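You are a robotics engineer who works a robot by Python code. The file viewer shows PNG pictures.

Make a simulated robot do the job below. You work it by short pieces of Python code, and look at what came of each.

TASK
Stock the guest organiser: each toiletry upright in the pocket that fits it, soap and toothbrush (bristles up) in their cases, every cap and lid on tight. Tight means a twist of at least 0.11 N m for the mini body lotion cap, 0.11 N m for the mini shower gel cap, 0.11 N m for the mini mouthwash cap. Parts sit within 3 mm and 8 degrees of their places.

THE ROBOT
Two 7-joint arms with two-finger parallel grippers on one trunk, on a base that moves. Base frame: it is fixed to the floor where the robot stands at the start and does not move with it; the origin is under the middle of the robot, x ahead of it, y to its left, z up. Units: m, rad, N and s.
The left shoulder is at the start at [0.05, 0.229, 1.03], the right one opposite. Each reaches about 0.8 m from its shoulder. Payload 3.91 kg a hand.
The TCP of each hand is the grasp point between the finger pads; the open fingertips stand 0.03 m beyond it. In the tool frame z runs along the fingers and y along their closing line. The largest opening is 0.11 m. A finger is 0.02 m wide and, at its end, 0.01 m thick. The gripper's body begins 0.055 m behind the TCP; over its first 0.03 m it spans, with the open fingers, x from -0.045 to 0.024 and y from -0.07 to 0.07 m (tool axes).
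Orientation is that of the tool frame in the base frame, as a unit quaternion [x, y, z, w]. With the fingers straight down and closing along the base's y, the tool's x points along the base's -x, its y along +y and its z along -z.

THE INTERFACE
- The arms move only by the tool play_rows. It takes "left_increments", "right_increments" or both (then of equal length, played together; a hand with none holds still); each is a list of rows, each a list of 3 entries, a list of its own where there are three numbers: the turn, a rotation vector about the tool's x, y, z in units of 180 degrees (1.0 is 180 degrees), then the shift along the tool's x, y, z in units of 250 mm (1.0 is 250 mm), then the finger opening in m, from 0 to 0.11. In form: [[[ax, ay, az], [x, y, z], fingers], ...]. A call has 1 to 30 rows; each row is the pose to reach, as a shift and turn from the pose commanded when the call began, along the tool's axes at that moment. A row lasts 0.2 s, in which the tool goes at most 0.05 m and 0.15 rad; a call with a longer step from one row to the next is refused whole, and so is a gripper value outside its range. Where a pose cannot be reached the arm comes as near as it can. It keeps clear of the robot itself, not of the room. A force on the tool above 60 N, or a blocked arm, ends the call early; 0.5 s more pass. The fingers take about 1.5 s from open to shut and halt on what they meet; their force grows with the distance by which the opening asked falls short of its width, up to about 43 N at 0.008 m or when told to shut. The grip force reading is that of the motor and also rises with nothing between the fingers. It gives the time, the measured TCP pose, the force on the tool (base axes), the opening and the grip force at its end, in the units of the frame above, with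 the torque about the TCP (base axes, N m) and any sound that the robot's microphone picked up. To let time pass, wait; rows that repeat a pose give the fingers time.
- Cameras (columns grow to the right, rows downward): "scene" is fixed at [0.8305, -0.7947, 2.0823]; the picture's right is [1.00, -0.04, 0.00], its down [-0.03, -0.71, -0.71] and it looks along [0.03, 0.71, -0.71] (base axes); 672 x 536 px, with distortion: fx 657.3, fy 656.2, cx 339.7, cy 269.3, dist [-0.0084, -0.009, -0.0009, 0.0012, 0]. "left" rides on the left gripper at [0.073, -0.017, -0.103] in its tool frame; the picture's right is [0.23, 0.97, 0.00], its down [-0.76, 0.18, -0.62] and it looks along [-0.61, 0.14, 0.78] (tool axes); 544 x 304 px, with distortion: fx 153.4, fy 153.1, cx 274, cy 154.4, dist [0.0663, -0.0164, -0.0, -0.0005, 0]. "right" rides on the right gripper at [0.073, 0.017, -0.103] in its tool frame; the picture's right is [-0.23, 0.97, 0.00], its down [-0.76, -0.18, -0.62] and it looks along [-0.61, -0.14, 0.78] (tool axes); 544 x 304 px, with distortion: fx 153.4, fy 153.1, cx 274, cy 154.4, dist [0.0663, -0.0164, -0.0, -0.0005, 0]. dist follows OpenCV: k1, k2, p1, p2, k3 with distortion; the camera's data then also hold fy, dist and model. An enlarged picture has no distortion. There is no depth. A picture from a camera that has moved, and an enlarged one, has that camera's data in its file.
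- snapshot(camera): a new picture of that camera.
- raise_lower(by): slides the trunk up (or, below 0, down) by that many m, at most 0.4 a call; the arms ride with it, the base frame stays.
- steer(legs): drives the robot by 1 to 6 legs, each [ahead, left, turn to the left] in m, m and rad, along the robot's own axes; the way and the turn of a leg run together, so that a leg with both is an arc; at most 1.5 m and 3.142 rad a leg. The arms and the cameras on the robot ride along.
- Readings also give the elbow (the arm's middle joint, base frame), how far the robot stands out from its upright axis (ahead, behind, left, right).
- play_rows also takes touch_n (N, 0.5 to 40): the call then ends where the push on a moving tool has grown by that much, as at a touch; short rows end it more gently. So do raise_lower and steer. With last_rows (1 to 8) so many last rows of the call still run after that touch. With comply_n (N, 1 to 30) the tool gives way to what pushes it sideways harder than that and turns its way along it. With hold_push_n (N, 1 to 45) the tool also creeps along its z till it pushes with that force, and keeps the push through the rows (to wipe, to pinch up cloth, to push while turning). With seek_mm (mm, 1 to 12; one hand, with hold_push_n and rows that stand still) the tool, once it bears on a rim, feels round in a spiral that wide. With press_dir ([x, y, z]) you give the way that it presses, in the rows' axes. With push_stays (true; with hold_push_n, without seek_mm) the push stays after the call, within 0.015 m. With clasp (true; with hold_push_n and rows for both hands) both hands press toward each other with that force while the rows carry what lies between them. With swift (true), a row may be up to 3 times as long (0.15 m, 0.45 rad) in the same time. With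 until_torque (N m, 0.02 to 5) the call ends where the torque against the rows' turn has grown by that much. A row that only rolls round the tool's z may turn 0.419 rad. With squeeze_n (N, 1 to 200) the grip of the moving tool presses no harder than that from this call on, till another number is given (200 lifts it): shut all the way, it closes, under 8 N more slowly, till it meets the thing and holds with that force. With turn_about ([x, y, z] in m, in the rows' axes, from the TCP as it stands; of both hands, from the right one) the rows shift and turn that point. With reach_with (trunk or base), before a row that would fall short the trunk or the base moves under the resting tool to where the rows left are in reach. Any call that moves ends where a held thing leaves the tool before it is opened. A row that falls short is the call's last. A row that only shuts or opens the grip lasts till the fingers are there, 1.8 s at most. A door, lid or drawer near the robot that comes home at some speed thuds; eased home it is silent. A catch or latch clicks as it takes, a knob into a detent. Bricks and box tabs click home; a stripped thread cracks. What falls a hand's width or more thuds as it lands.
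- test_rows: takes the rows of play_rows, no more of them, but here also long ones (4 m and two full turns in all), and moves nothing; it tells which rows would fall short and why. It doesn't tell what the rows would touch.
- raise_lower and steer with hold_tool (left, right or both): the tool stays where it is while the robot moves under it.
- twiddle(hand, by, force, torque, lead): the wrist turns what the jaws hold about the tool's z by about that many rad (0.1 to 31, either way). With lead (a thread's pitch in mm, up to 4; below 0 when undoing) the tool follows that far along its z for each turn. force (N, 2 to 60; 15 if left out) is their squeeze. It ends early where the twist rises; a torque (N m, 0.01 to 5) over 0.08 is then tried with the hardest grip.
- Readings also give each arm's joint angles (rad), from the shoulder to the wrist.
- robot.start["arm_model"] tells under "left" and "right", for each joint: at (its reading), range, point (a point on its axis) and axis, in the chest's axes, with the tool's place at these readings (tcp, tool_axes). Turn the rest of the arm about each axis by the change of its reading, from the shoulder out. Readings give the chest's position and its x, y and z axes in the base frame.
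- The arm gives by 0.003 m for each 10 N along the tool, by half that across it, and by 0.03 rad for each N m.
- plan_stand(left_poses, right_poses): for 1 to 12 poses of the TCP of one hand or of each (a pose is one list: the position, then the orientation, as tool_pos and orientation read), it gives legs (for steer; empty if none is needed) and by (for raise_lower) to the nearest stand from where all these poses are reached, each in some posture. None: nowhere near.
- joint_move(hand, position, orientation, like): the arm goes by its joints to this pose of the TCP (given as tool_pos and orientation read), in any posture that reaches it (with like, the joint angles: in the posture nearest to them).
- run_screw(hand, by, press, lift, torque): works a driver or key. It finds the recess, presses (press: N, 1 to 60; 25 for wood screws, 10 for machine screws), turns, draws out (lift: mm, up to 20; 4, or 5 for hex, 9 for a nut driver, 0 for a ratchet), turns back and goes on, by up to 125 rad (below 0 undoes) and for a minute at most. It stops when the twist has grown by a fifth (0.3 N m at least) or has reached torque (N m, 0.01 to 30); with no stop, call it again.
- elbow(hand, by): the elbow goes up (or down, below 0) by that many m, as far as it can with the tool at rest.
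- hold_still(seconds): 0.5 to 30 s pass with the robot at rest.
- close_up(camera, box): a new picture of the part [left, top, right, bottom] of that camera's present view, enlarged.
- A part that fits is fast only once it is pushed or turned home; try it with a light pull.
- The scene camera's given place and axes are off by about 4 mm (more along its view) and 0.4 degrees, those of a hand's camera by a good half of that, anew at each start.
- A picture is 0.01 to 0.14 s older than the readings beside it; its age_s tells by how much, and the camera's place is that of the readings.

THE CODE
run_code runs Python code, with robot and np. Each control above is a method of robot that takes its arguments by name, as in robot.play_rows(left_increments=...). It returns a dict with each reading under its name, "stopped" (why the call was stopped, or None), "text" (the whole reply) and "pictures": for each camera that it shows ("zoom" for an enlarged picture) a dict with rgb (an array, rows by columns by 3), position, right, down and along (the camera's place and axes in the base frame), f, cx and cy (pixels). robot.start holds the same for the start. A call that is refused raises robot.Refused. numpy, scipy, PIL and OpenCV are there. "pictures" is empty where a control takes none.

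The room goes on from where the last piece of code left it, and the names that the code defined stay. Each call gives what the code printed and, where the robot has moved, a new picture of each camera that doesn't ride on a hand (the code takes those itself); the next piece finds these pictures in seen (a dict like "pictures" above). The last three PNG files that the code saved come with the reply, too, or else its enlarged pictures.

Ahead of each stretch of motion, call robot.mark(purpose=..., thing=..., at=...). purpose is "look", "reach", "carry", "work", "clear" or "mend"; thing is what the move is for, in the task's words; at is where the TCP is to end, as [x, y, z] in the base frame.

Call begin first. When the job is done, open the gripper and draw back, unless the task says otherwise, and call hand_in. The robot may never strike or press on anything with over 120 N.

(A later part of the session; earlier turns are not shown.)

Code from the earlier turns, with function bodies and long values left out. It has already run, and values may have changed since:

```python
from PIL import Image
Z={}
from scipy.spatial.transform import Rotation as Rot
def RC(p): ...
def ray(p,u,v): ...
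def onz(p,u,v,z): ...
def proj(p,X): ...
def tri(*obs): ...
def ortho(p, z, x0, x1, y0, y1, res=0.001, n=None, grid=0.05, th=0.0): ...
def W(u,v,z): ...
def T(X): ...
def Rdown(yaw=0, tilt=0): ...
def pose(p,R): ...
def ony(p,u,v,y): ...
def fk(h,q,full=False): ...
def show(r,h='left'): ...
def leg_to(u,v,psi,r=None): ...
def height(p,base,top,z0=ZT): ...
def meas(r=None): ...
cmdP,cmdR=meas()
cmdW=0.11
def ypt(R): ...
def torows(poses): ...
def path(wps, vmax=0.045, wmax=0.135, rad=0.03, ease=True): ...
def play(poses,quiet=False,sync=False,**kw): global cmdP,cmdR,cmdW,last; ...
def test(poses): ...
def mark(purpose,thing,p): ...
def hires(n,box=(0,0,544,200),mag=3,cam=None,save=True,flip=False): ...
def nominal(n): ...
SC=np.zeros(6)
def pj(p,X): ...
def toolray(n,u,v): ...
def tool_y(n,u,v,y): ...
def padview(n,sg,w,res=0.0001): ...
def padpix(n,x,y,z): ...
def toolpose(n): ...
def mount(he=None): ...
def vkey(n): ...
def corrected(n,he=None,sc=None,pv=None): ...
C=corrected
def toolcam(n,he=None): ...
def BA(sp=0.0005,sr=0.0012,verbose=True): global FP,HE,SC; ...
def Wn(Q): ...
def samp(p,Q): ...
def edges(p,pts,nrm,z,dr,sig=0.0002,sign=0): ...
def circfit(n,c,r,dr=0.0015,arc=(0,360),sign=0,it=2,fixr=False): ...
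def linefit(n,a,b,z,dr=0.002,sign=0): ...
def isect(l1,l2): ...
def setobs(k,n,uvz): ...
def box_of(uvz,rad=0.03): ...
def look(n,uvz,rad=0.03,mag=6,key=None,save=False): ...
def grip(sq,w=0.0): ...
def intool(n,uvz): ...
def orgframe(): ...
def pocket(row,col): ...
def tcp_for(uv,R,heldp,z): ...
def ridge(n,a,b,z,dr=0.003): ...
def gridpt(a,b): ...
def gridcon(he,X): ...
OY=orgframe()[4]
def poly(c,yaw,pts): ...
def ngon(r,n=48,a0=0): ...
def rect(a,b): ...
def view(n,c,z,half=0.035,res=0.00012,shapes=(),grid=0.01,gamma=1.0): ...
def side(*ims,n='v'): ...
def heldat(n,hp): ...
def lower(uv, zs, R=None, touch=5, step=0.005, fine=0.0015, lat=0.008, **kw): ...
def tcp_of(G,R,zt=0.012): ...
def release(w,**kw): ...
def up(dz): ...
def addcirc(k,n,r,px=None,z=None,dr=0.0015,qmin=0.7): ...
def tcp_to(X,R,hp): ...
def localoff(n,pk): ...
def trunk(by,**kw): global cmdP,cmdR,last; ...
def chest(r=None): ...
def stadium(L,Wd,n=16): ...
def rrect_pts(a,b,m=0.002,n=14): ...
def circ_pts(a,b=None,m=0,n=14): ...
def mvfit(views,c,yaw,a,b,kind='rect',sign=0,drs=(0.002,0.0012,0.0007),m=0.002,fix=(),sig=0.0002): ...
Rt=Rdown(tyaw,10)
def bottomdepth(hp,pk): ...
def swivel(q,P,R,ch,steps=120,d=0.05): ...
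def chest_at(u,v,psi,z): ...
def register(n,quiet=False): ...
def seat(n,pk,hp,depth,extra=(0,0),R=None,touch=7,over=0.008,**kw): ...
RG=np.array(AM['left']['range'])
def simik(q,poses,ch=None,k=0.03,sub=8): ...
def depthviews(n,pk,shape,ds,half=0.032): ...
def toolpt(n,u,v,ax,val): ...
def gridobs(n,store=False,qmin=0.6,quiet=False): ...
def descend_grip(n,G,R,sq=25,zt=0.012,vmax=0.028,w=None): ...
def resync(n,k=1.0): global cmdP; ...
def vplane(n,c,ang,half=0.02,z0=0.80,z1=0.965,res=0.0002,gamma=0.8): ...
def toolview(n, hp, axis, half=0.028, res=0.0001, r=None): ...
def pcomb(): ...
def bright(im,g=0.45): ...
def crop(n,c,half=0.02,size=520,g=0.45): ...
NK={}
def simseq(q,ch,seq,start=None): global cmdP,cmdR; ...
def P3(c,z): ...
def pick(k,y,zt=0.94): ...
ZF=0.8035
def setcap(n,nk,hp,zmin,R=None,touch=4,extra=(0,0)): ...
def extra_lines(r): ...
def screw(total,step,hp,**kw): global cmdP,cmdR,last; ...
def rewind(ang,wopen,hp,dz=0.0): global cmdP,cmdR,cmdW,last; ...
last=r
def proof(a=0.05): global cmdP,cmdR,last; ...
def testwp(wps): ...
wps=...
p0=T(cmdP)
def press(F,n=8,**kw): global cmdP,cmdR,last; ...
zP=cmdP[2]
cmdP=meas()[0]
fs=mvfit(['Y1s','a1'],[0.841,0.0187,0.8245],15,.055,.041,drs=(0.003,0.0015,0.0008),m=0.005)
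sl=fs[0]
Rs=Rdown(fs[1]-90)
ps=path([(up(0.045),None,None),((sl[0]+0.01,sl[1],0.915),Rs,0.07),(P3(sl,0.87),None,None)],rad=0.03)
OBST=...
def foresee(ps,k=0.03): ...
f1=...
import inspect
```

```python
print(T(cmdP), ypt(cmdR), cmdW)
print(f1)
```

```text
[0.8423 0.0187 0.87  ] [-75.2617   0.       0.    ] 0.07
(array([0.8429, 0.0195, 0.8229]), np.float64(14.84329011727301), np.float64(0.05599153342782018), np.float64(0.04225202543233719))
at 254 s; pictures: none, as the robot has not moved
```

```python
Image.fromarray(Z['c1']['rgb']).save('a.png')
```

```text
at 254 s; pictures: a.png
```

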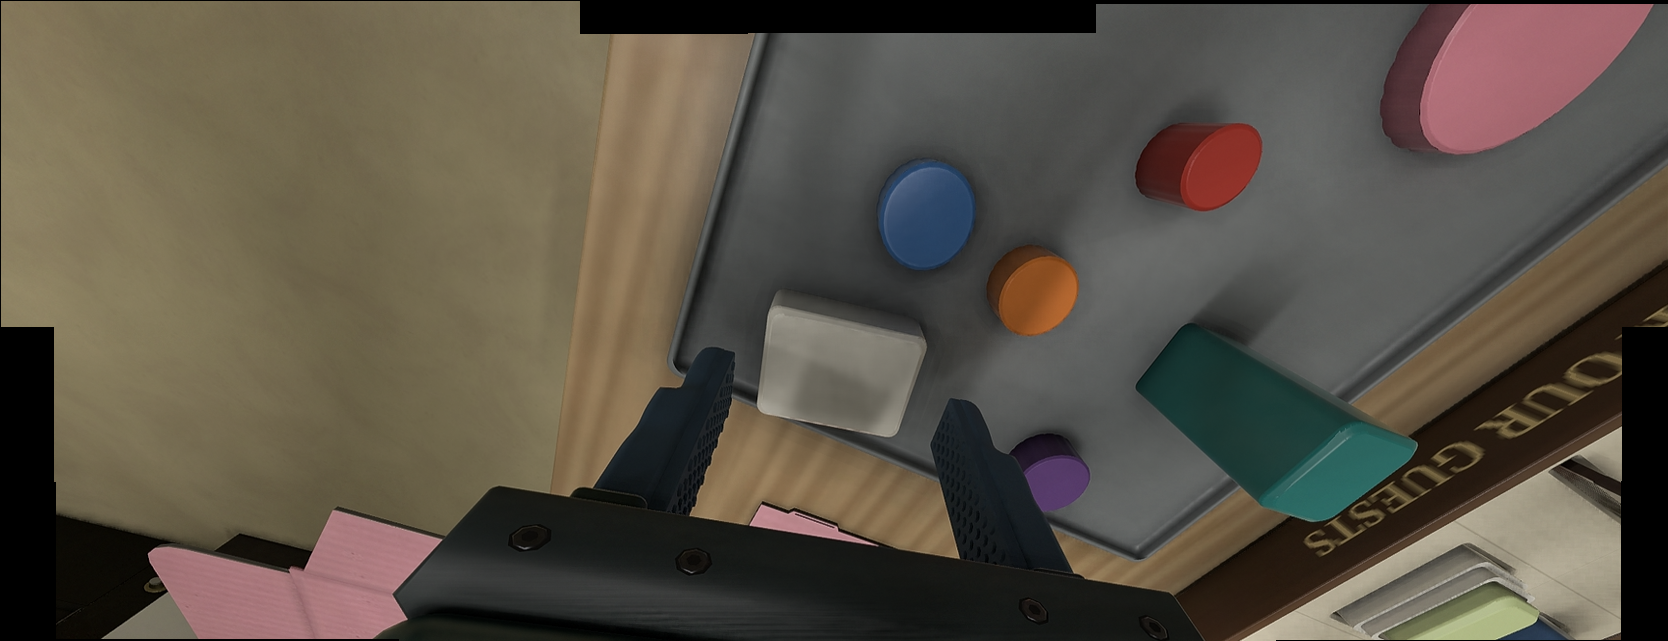

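```python
Rg=Rdown(f1[1]-90)
descend_grip('c1z',(0.8429,0.0195,0.8085),Rg,sq=35,zt=0.03,vmax=0.02,w=0.069)
hires('c2',(0,0,544,210),3)
print(OY, pocket(0,0),pocket(0,1),pocket(1,1))
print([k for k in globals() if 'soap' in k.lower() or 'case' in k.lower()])
```

```text
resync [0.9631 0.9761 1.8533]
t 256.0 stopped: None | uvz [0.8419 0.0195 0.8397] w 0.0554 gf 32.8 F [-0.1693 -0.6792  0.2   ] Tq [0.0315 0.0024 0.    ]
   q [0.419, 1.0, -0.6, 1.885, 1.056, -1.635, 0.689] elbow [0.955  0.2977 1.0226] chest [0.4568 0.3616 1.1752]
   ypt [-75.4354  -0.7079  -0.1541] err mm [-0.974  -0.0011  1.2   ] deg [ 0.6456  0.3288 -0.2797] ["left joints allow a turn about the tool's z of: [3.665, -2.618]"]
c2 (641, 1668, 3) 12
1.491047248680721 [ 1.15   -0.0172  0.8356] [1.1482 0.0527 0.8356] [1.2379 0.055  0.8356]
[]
at 256 s; pictures: scene, c2.png
```

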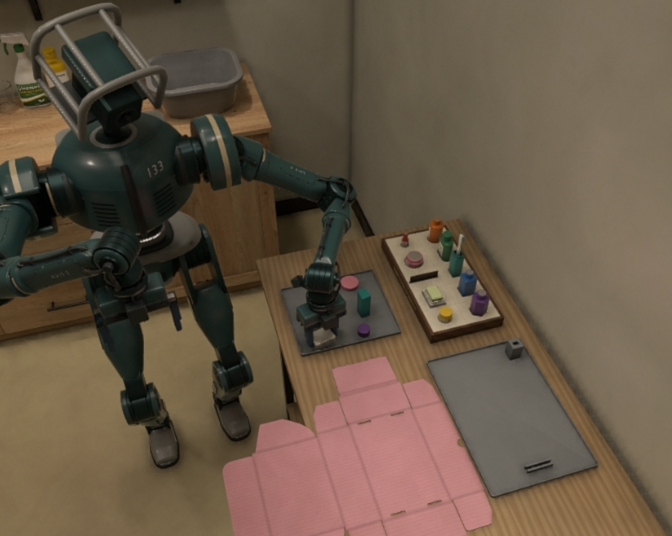

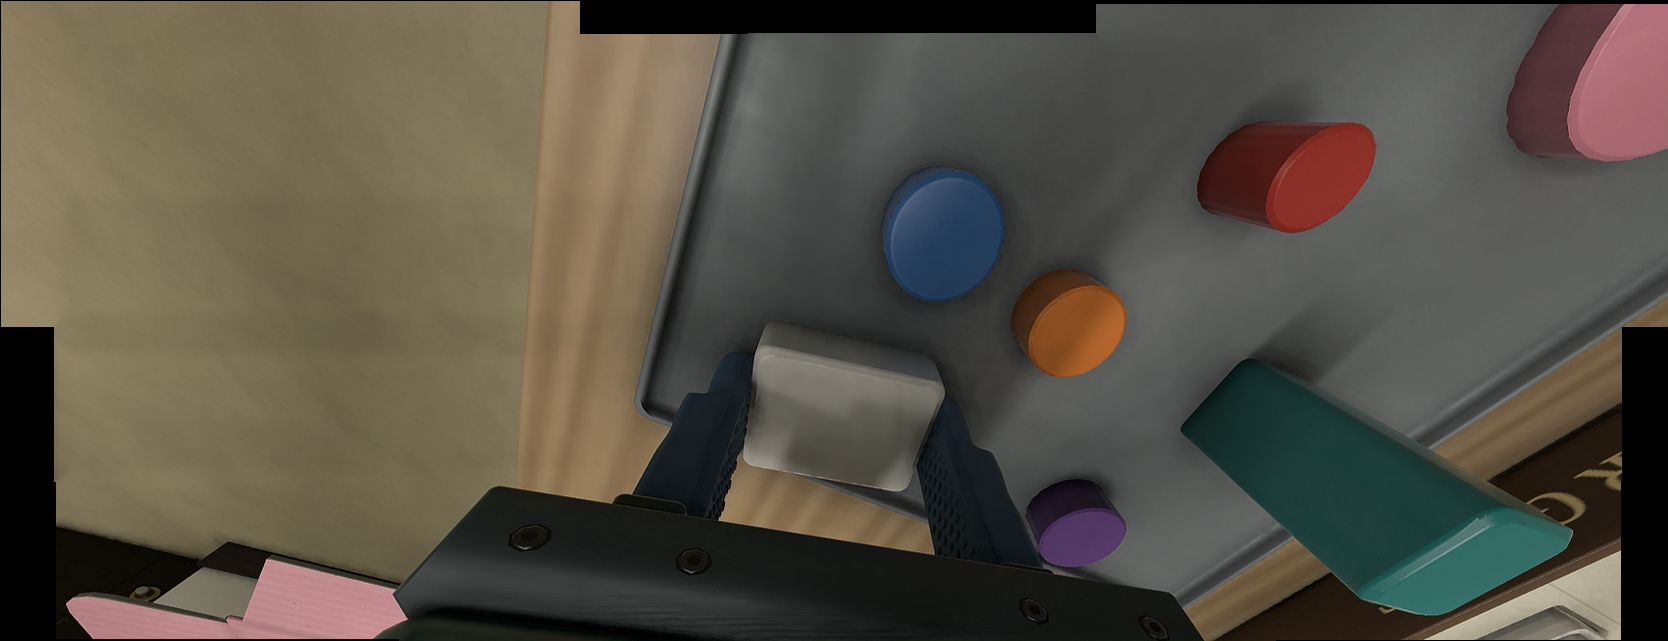

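```python
look('c2z',(0.843,0.0195,0.82),0.04,key='c2')
f2=mvfit(['c2z'],(0.8425,0.0195,0.8229),14.8,0.056,0.0422,'rect',fix=(2,),drs=(0.0015,0.001,0.0006))
side(view('c2z',f2[0],0.8229,0.04,0.00012,[rect(f2[0],f2[1],f2[2],f2[3])]))
hs=intool('c2z',(f2[0][0],f2[0][1],ZF));print(hs)
Rh=C('c2z')['tr'];print(ypt(Rh))
Rt=Rot.from_euler('z',np.radians(OY-f2[1]))*Rh
Rt=Rdown(ypt(Rt)[0]);print(ypt(Rt))
SC=np.array([1.149,0.0527,0.850])
hov=tcp_to((SC[0],SC[1],0.872),Rt,hs);print(hov)
p0=T(cmdP)
wps=[((p0[0]+0.005,p0[1],0.895),None,None),((0.93,0.012,0.925),None,None),((1.08,0.035,0.925),Rt,None),(hov,Rt,None)]
ps=path(wps,vmax=0.045,rad=0.04)
foresee(ps+[(W(hov[0],hov[1],0.865),Rt,0)])
print(np.round([T(p[0]) for p in ps],3))
```

```text
c2z (624, 684, 3) 6
fit ['c2z'] [0.8426 0.0189 0.8229] yaw 14.46 size [56.23 42.59] q [0.98]
Traceback (most recent call last):
  File "code107", line 3, in <module>
    side(view('c2z',f2[0],0.8229,0.04,0.00012,[rect(f2[0],f2[1],f2[2],f2[3])]))
                                               ~~~~^^^^^^^^^^^^^^^^^^^^^^^^^
TypeError: rect() takes 2 positional arguments but 4 were given
at 256 s; pictures: 1057_zoom.png, 1058_zoom.png, 1059_zoom.png
```

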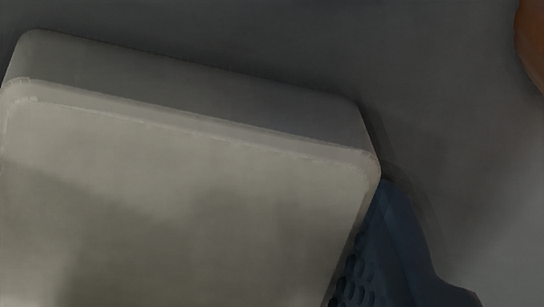

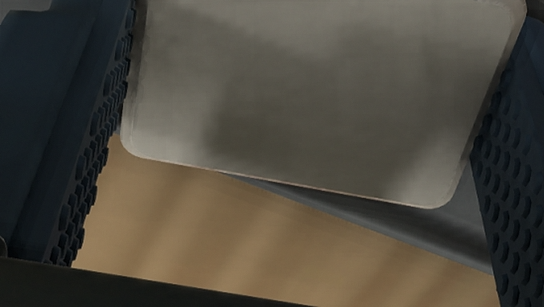

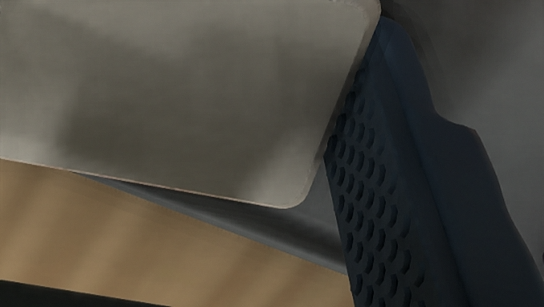

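```python
side(view('c2z',f2[0],0.8229,0.04,0.00012,[poly(f2[0],f2[1],rect(f2[2],f2[3]))]),view('c2z',f2[0],ZF,0.04,0.00012,[poly(f2[0],f2[1],rect(f2[2],f2[3]))]))
hs=intool('c2z',(f2[0][0],f2[0][1],ZF));print(hs)
Rh=C('c2z')['tr'];print(ypt(Rh))
Rt=Rot.from_euler('z',np.radians(OY-f2[1]))*Rh
Rt=Rdown(ypt(Rt)[0]);print(ypt(Rt))
SC=np.array([1.149,0.0527,0.850])
hov=tcp_to((SC[0],SC[1],0.872),Rt,hs);print(hov)
p0=T(cmdP)
wps=[((p0[0]+0.005,p0[1],0.895),None,None),((0.93,0.012,0.925),None,None),((1.08,0.035,0.925),Rt,None),(hov,Rt,None)]
ps=path(wps,vmax=0.045,rad=0.04)
foresee(ps+[(W(hov[0],hov[1],0.865),Rt,0)])
print(np.round([T(p[0]) for p in ps],3))
```

```text
[-0.001   0.0002  0.0355]
[-75.4678  -0.6174  -0.1142]
[-88.4325   0.       0.    ]
(np.float64(1.1487436746693365), np.float64(0.05373223143692917), np.float64(0.9074833223453449))
lowest elbow [0.9601 0.2962 1.0288] clear 0.084 brush end q [ 0.5976  1.1864 -0.5007  0.9844  1.2358 -1.5039 -0.4928] margins [1.6  1.29 1.99 0.58 1.55 0.27 2.29] | 11 every row is in reach
[[0.845 0.02  0.862]
 [0.862 0.018 0.898]
 [0.901 0.015 0.914]
 [0.942 0.015 0.923]
 [0.984 0.02  0.925]
 [1.025 0.027 0.925]
 [1.067 0.033 0.924]
 [1.107 0.042 0.918]
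 [1.135 0.05  0.911]
 [1.149 0.054 0.907]]
at 256 s; pictures: scene, v.png
```

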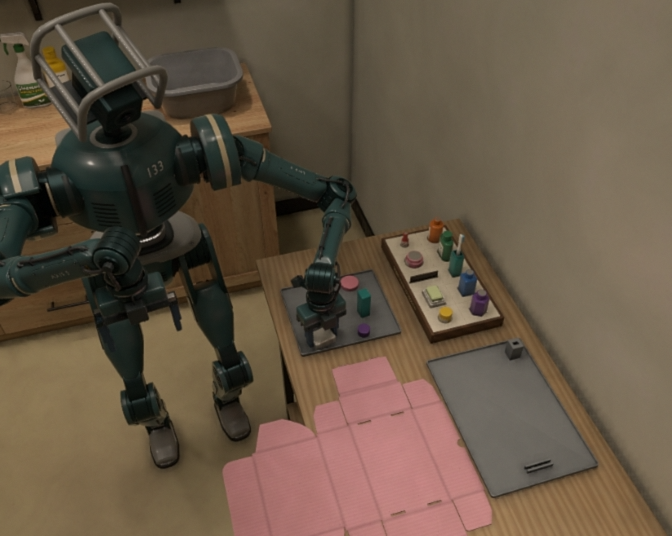

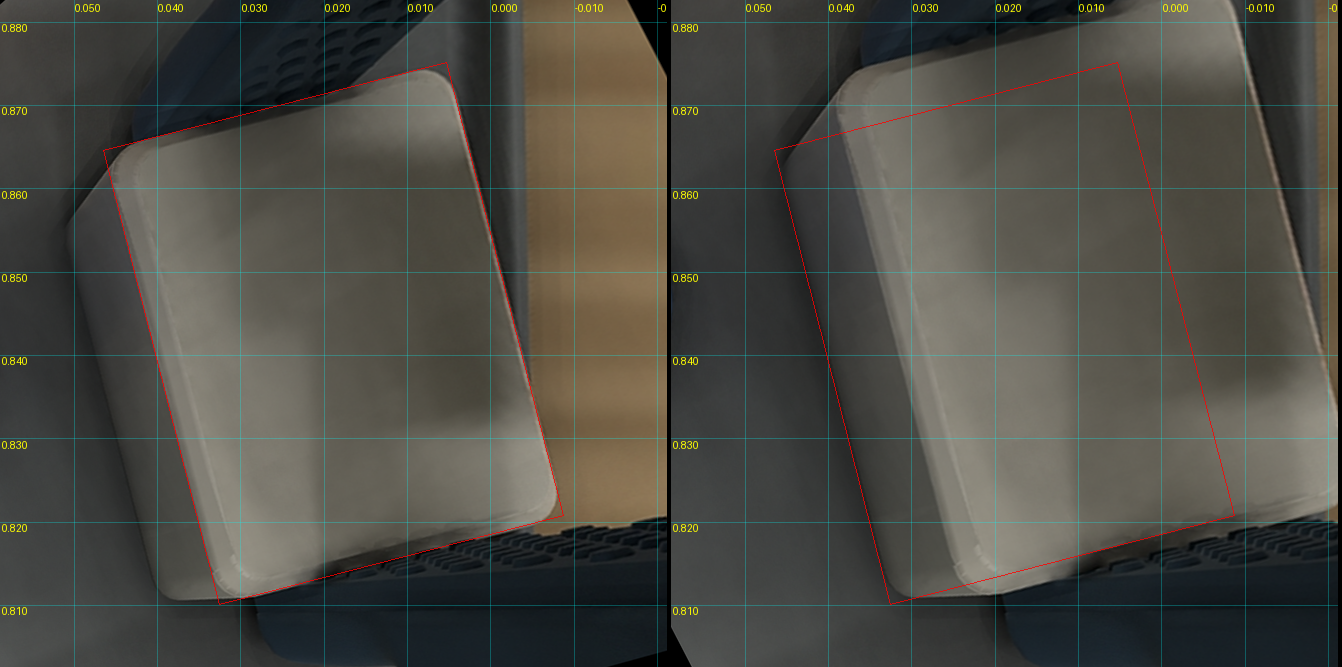

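```python
mark('carry','soap case lid',(hov[0],hov[1],0.8795))
play(ps)
hires('c3',(0,0,544,210),3);register('c3')
look('c3z',(1.149,0.0527,0.86),0.042,key='c3')
b=heldat('c3z',hs);print(b)
side(view('c3z',SC,0.850,0.042,0.00014,[poly(SC,OY,rect(0.056,0.042))]),view('c3z',SC,b[2],0.042,0.00014,[poly(b,OY,rect(0.056,0.042))]))
```

```text
t 258.5 stopped: None | uvz [1.1472 0.0503 0.9089] w 0.0549 gf 32.0 F [-0.5822  0.1452 -0.3   ] Tq [ 0.0121  0.0073 -0.04  ]
   q [0.649, 1.21, -0.452, 1.031, 1.208, -1.618, -0.48] elbow [0.9861 0.3018 1.093 ] chest [0.4568 0.3617 1.1752]
   ypt [-88.5644  -0.4122  -0.0259] err mm [-1.509  -3.4807  1.4167] deg [ 0.4114  0.0367 -0.132 ] ["left joints allow a turn about the tool's z of: [2.443, -4.189]"]
c3 (641, 1668, 3) 12
reg c3 5 [ 0.5609 -0.3231  0.3309] [ 0.0112 -0.0032 -0.019 ] rms px 0.15
c3z (546, 573, 3) 4
[1.1484 0.0493 0.8734]
at 258 s; pictures: scene, c3.png, v.png
```

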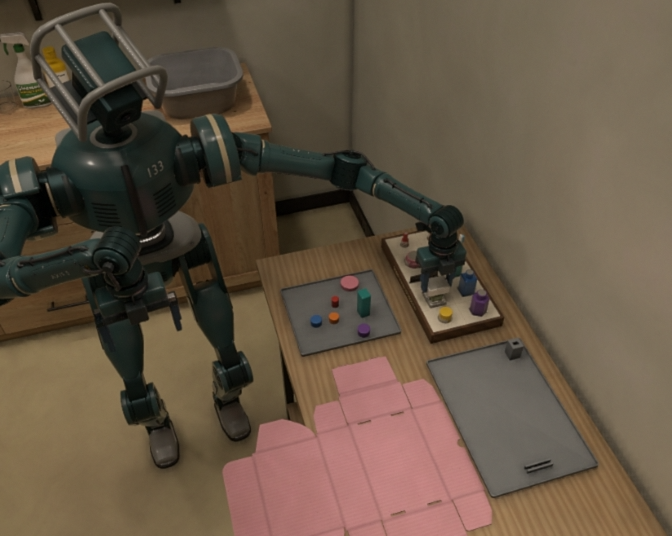

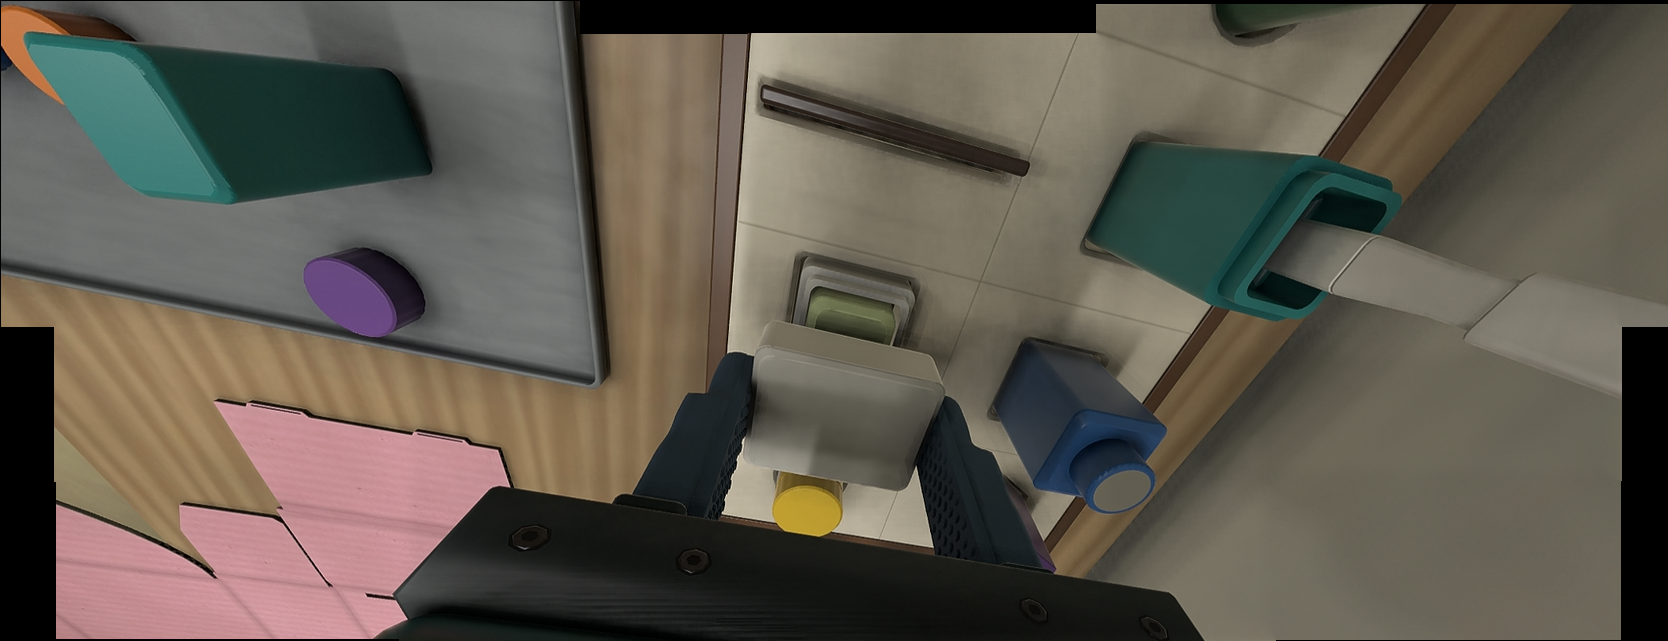

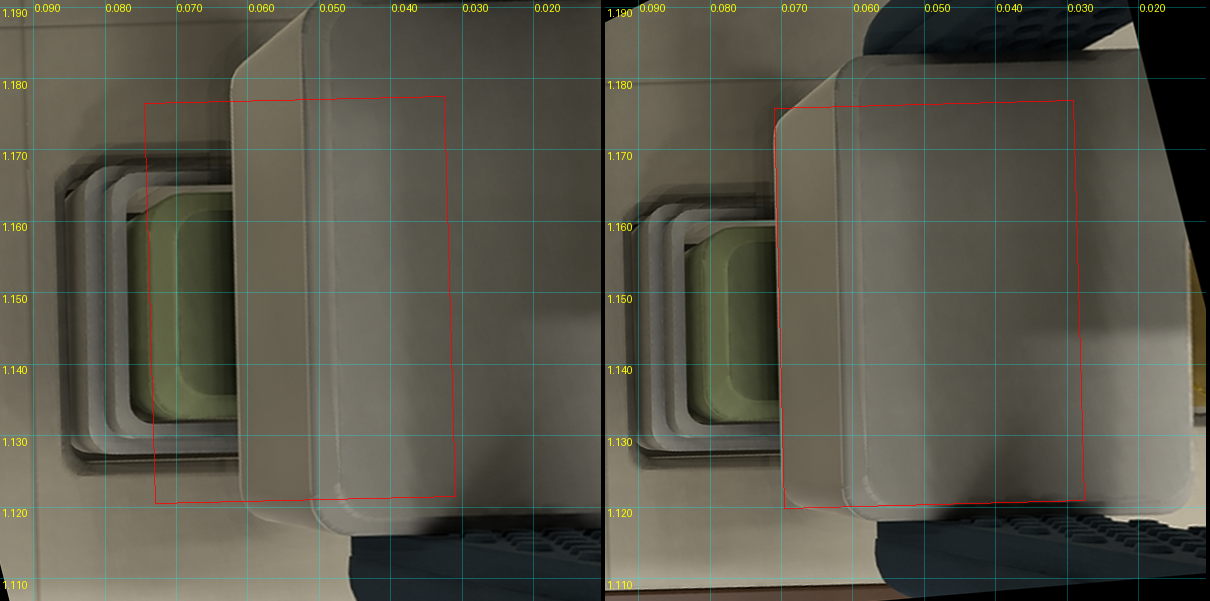

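```python
print(Z.keys())
side(view('c3z',(1.149,0.07),0.850,0.025,0.00008,[poly(SC,OY+90,rect(0.052,0.038))],gamma=0.8),view('c3z',(1.149,0.07),0.844,0.025,0.00008,[poly(SC,OY+90,rect(0.056,0.042))],gamma=0.8))
Rt2=Rdown(ypt(Rt)[0]+90)
hov=tcp_to((SC[0],SC[1],0.868),Rt2,hs)
ps=path([(hov,Rt2,None)],wmax=0.14)
foresee(ps+[(W(hov[0],hov[1],0.865),Rt2,0)])
```

```text
dict_keys(['caps', 'org', 'tray', 't1', 't2', 't3', 'left0', 'right0', 's0', 'rz', 'lz', 'basez', 'l1', 'r1', 'A0', 'A1', 'left', 'fA1', 'labA1', 'labA1g', 'fR', 'fL', 'A2', 'A2p', 't1b', 'A3', 'A4', 'B1', 'B1z', 'C1', 'C1z', 'g1', 'C2', 'D1', 'D1z', 'D2', 'E1', 'E1z', 'E1soap', 'E1comb', 'E1case', 'E1teal', 'E1brush', 'E2', 'F1', 'F1z', 'G1', 'G1z', 'G2', 'H1', 'H1z', 'H2', 'H2z', 'I1', 'I1z', 'I2', 'J1', 'J1z', 'caps2', 'J2', 'J2z', 'K1', 'K1z', 'g2', 'K2', 'L1', 'L1z', 'M1', 'M1z', 'M2', 'N1', 'N1z', 'O1', 'O1z', 'O2', 'P1', 'P1z', 'Q1', 'Q1z', 'Q2', 'R1', 'R1z', 'R2', 'S1', 'S1z', 'S2', 'T1', 'T1z', 'T2', 'T2z', 'U0', 'U1', 'U1z', 'U2', 'V1', 'V1z', 'W1', 'W1z', 'W2', 'X1', 'X1z', 'X2', 'X2z', 'sb', 'X3', 'X2w', 'Y0', 'Y1', 'Y1z', 'Y1y', 'Y1s', 'Y2', 'Y2z', 'Y3', 'Z1', 'Z1z', 'Z2', 'Z3', 'Z4', 'Z5', 'Z6', 'sb2', 'Z6w', 'Z7', 'a1', 'a1z', 'a2', 'b1', 'b1z', 'b2', 'b3', 'b4', 'b5', 'c1', 'c1z', 'c2', 'c2z', 'c3', 'c3z'])
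lowest elbow [0.9794 0.3008 1.0698] clear 0.086 brush end q [ 0.5546  1.142  -0.3726  0.9835  1.148  -1.5488  1.0627] margins [1.71 1.35 2.12 0.95 1.64 0.38 1.92] | 14 every row is in reach
at 258 s; pictures: scene, v.png
```

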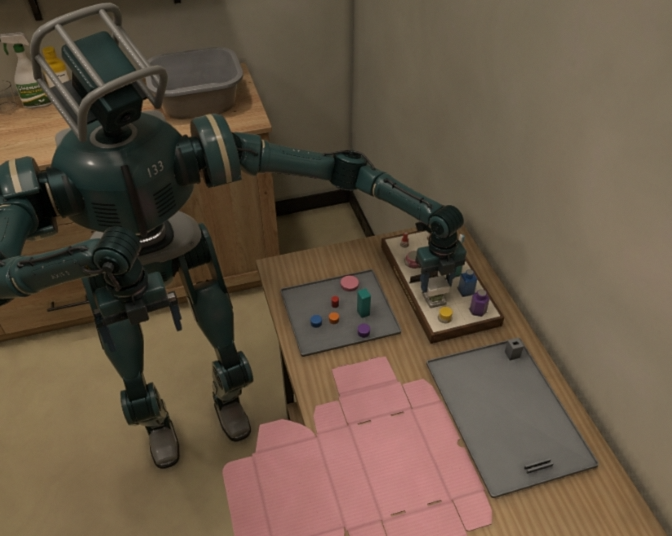

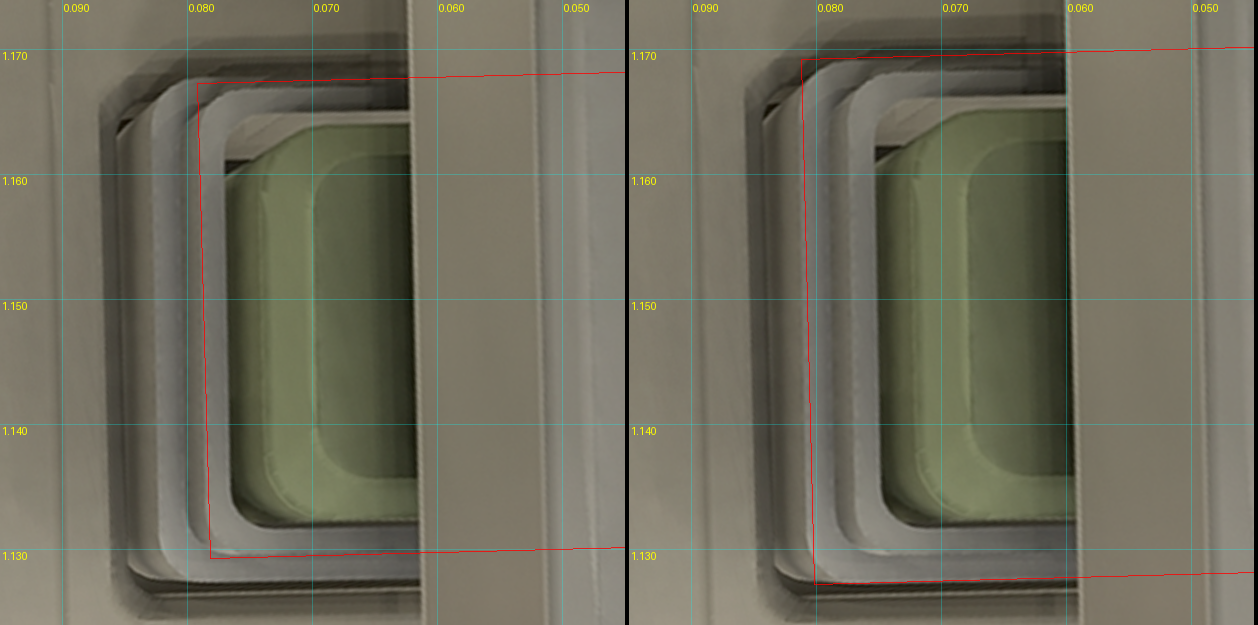

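```python
SC=np.array([1.1487,0.053,0.850])
hov=tcp_to((SC[0],SC[1]+0.001,0.866),Rt2,hs)
play(path([(hov,Rt2,None)],wmax=0.14))
hires('c4',(0,0,544,210),3);register('c4')
look('c4z',(1.149,0.0527,0.86),0.042,key='c4')
b=heldat('c4z',hs);print(b,ypt(C('c4z')['tr']))
side(view('c4z',SC,0.850,0.04,0.00012,[poly(SC,OY+90,rect(0.051,0.037))],gamma=0.8),view('c4z',SC,b[2],0.04,0.00012,[poly(b,OY+90,rect(0.056,0.042))],gamma=0.8))
```

```text
t 261.4 stopped: None | uvz [1.1478 0.053  0.8999] w 0.0549 gf 32.1 F [-0.1699  0.1454  0.    ] Tq [-0.0194  0.0048  0.    ]
   q [0.595, 1.175, -0.351, 1.021, 1.148, -1.642, 1.07] elbow [0.9833 0.3008 1.0844] chest [0.4566 0.3607 1.1743]
   ypt [ 1.3985 -0.4911  0.6445] err mm [ 0.1473 -0.7512 -1.5833] deg [ 0.6316  0.5075 -0.1662] ["left joints allow a turn about the tool's z of: [4.014, -2.618]"]
c4 (641, 1668, 3) 12
reg c4 8 [ 0.5925 -0.4177  0.7758] [ 0.0351  0.0037 -0.0211] rms px 0.13
c4z (547, 586, 3) 4
[1.1492 0.0535 0.8653] [ 1.4151 -0.3856  0.5947]
at 261 s; pictures: scene, c4.png, v.png
```

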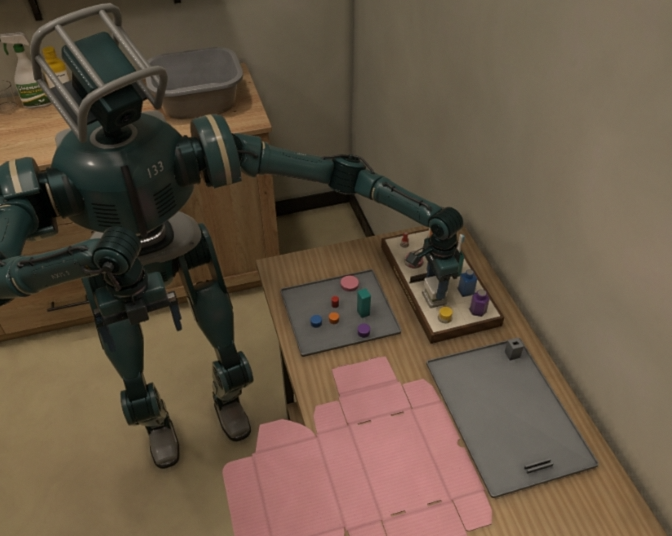

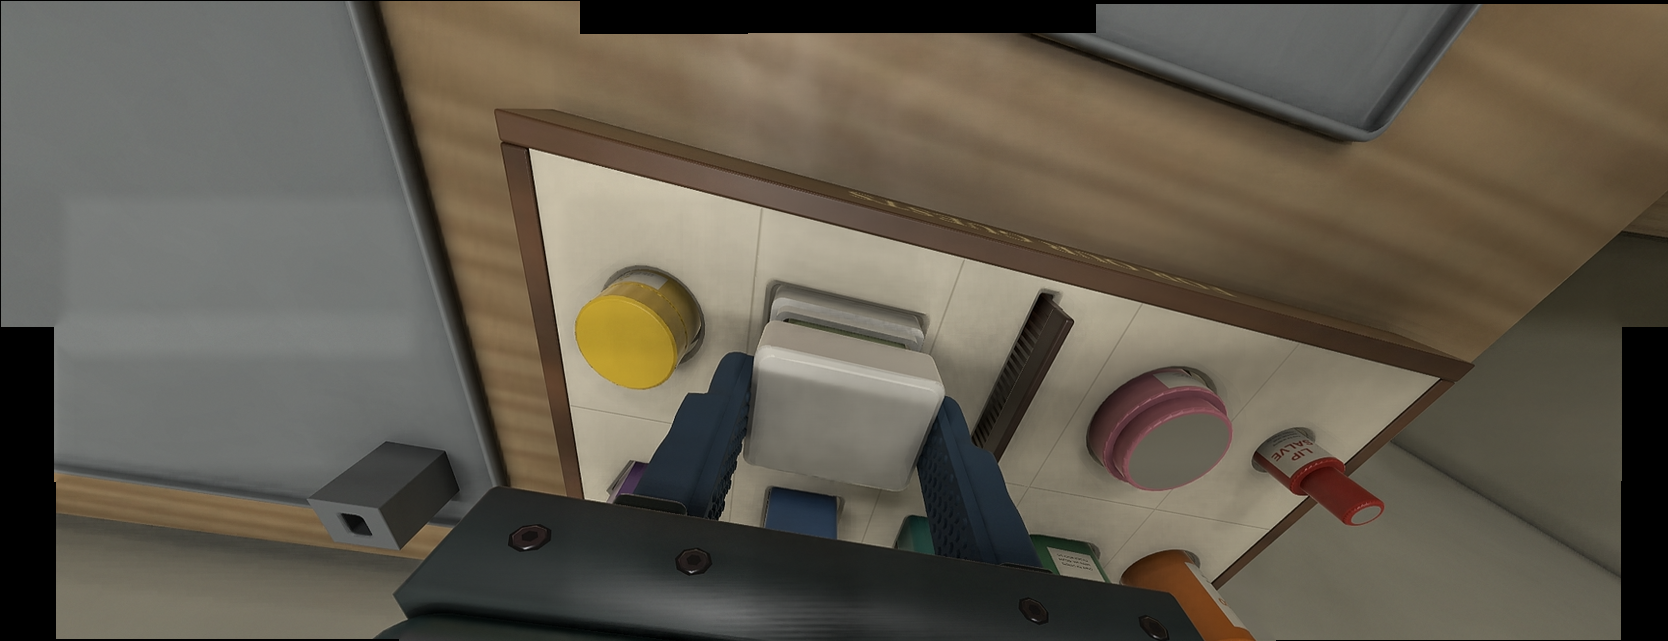

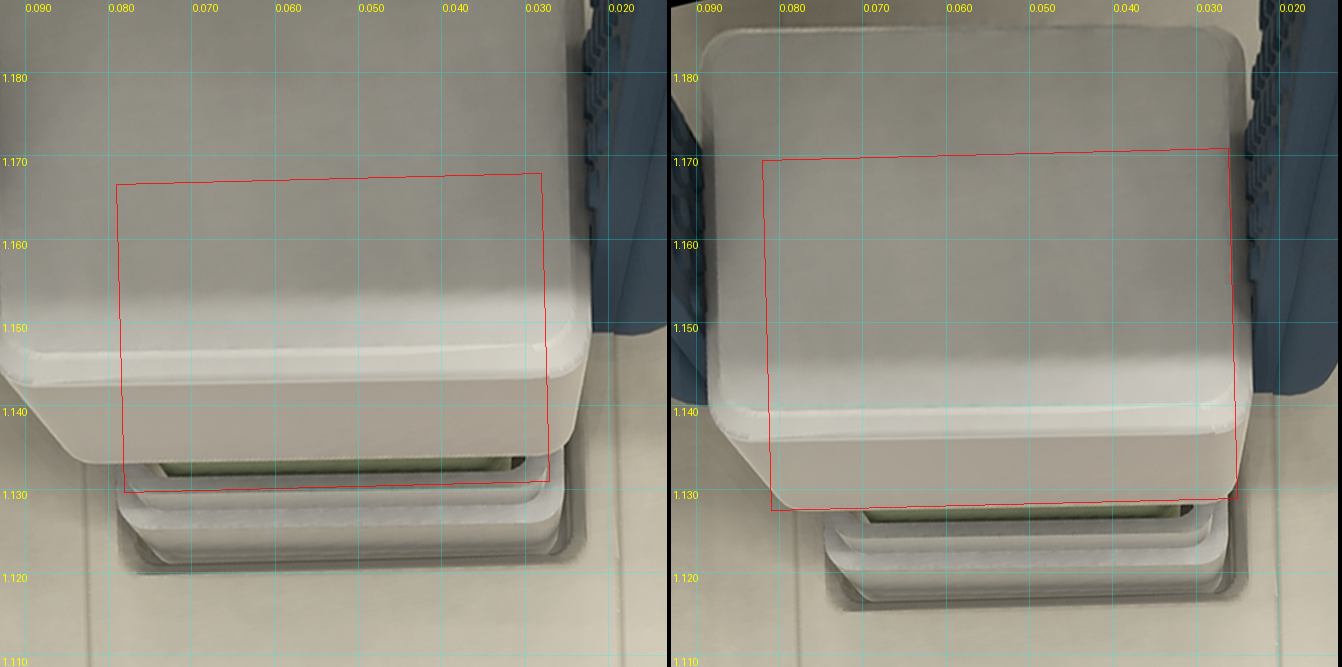

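```python
Rc=Rot.from_rotvec(W(np.radians(-0.55),0,0))*cmdR
SC=np.array([1.1486,0.053,0.850])
setcap('c4z',SC,hs,0.842,R=Rc,touch=4)
print(ypt(meas()[1]))
look('c5',(1.149,0.0527,0.85),0.042,save=True)
```

```text
corr [-0.5731 -0.1676] gap 15.329122822704711
[]
stopped bottom at [1.1481 0.0525 0.8483] depth 1.7 F [ 0.4612 -0.6303  0.6   ] w 0.0549
[ 1.2879 -0.1288 -0.0983]
c5 (555, 604, 3) 4
at 264 s; pictures: scene, c5.png
```

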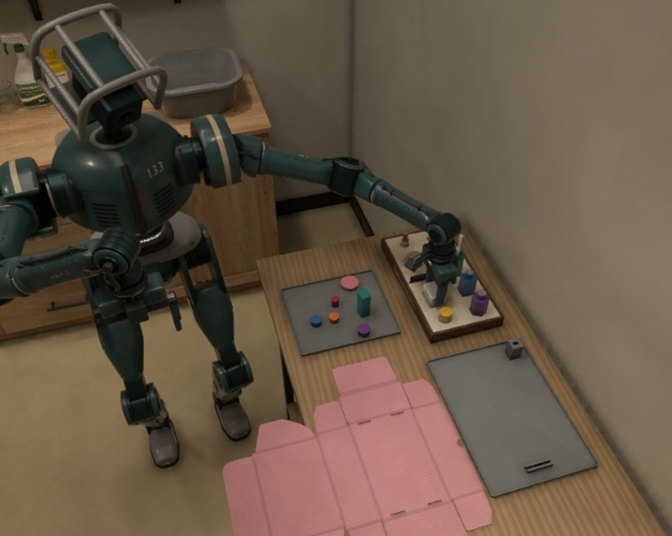

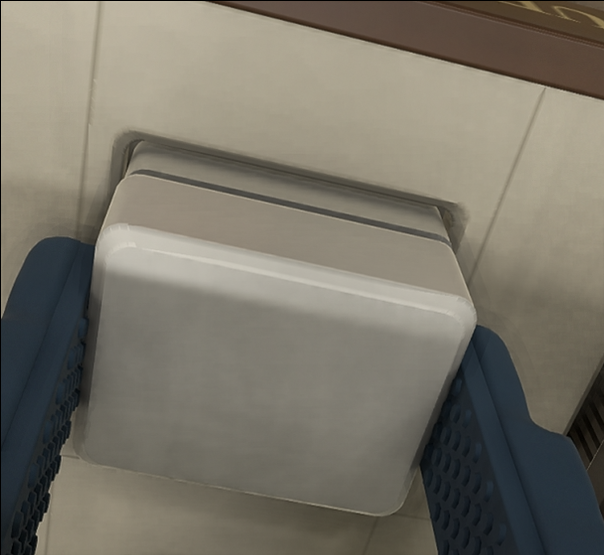

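```python
mark('work','soap case lid',tuple(T(cmdP)-[0,0,0.004]))
press(22)
bottomdepth(hs,SC)
look('c6',(1.149,0.0527,0.85),0.042,save=True)
```

```text
t 265.9 stopped: None | uvz [1.1467 0.0528 0.8784] w 0.0549 gf 32.0 F [-1.2375  0.8238 22.6   ] Tq [0.1866 0.2111 0.01  ]
   q [0.555, 1.15, -0.344, 0.997, 1.143, -1.578, 1.058] elbow [0.9802 0.3029 1.073 ] chest [0.4548 0.3617 1.1744]
   ["left joints allow a turn about the tool's z of: [4.014, -2.618]", 'heard: snap']
   sank 5.4 mm
NO TOUCH bottom at [1.1478 0.0529 0.8429] depth 7.1 F [-1.2375  0.8238 22.6   ] w 0.0549
c6 (564, 620, 3) 6
at 266 s; pictures: scene, c6.png
```

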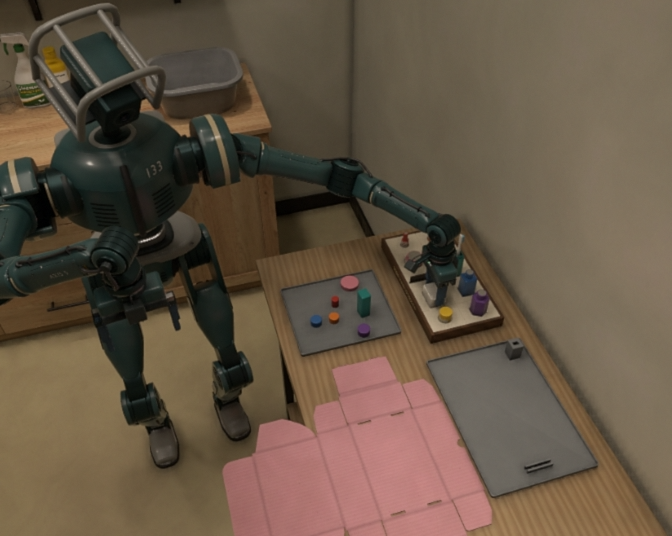

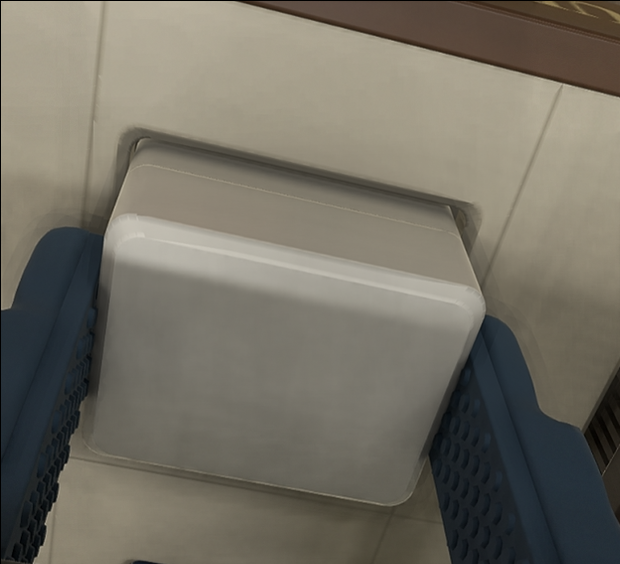

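```python
zs=T(meas()[0])[2]
play(path([(up(0.0165),None,None)],vmax=0.005),sync=True)
print('rose',(T(cmdP)[2]-zs)*1000)
look('c7',(1.149,0.0527,0.85),0.042,save=True)
```

```text
t 267.2 stopped: None | uvz [1.1467 0.0516 0.8812] w 0.0549 gf 31.8 F [-0.218 -0.461 -1.3  ] Tq [-0.0049  0.0218  0.    ]
   q [0.553, 1.159, -0.34, 1.016, 1.147, -1.59, 1.07] elbow [0.9813 0.3055 1.073 ] chest [0.4568 0.3609 1.1751]
   ypt [1.2877 0.     0.    ] err mm [  0.0008  -1.2369 -13.7   ] deg [ 0.3417 -0.0381 -0.1136] ["left joints allow a turn about the tool's z of: [4.014, -2.618]"]
rose 2.8000000000000247
c7 (556, 612, 3) 4
at 267 s; pictures: scene, c7.png
```

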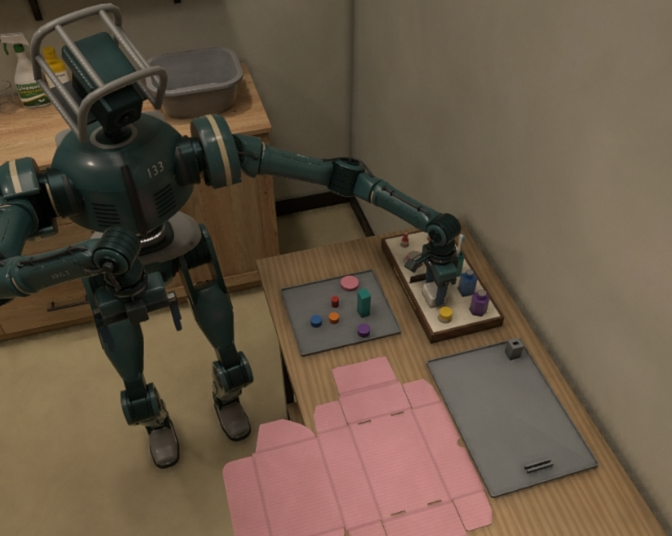

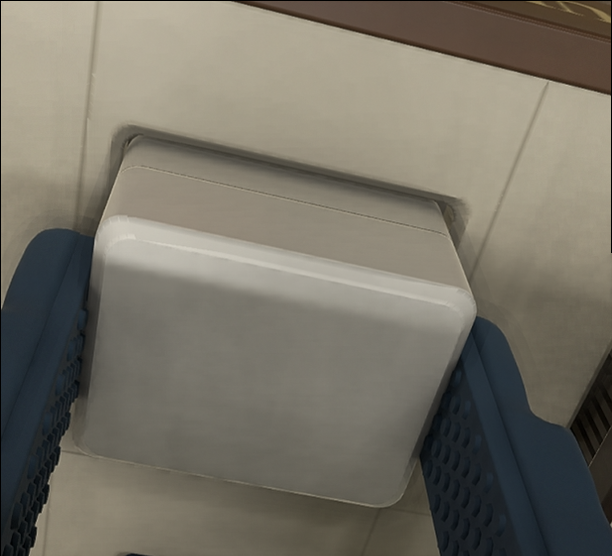

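```python
play(path([(up(-0.0025),None,None)],vmax=0.005),quiet=True);print(T(last['left_ft_force']))
mark('clear','soap case lid',up(0.035))
release(0.067,quiet=True)
p0=T(cmdP);Rp=Rdown(0)
wps=[((p0[0],p0[1],0.925),None,None),((1.03,0.16,0.92),Rp,0.064),((0.962,0.182,0.885),Rp,0.062),((0.962,0.182,0.862),Rp,0.062)]
ps=path(wps,vmax=0.045,rad=0.03)
ok=foresee(ps+[(W(0.962,0.182,0.836),Rp,0.06)])
print(np.round([T(p[0]) for p in ps],3))
if ok:
    mark('reach','face cream lid',(0.962,0.182,0.836))
    play(ps)
    hires('d1',(0,0,544,210),3)
    look('d1z',(0.962,0.182,0.812),0.04,key='d1')
    f1=mvfit(['d1z'],(0.962,0.182,0.816),0,0.048,0.048,'circ',fix=(2,),drs=(0.003,0.0015,0.0007))
    side(view('d1z',f1[0],0.816,0.04,0.00014,[poly(f1[0],0,ngon(f1[2],48))]),view('d1z',f1[0],ZF,0.04,0.00014,[poly(f1[0],0,ngon(f1[2],48))]))
```

```text
[ 0.1202  1.7221 -1.    ]
lowest elbow [0.984  0.3041 1.0817] clear 0.111 brush end q [-0.0478  1.8889 -0.7867  2.0536  1.4909 -0.6922  1.8167] margins [1.1  0.53 1.76 0.4  0.98 0.37 1.19] | 9 every row is in reach
[[1.147 0.052 0.903]
 [1.123 0.073 0.924]
 [1.091 0.104 0.923]
 [1.058 0.134 0.921]
 [1.023 0.161 0.915]
 [0.984 0.175 0.897]
 [0.962 0.182 0.878]
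 [0.962 0.182 0.862]]
t 270.5 stopped: None | uvz [0.9613 0.1815 0.8638] w 0.0621 gf 0.1 F [ 0.1215 -0.3395 -0.3   ] Tq [-0.0242 -0.0146 -0.03  ]
   q [0.075, 1.951, -0.85, 2.098, 1.564, -0.726, 1.772] elbow [0.9831 0.3847 1.2776] chest [0.457  0.3605 1.1746]
   ypt [ 0.2508 -0.2701 -0.3128] err mm [-0.7277 -0.4603  1.8   ] deg [-0.3134  0.2694  0.25  ] ["left joints allow a turn about the tool's z of: [4.712, -1.222]"]
d1 (641, 1668, 3) 12
d1z (497, 539, 3) 2
fit ['d1z'] [0.961  0.1839 0.816 ] yaw -0.00 size [47.6 48. ] q [1.]
at 271 s; pictures: scene, d1.png, v.png
```

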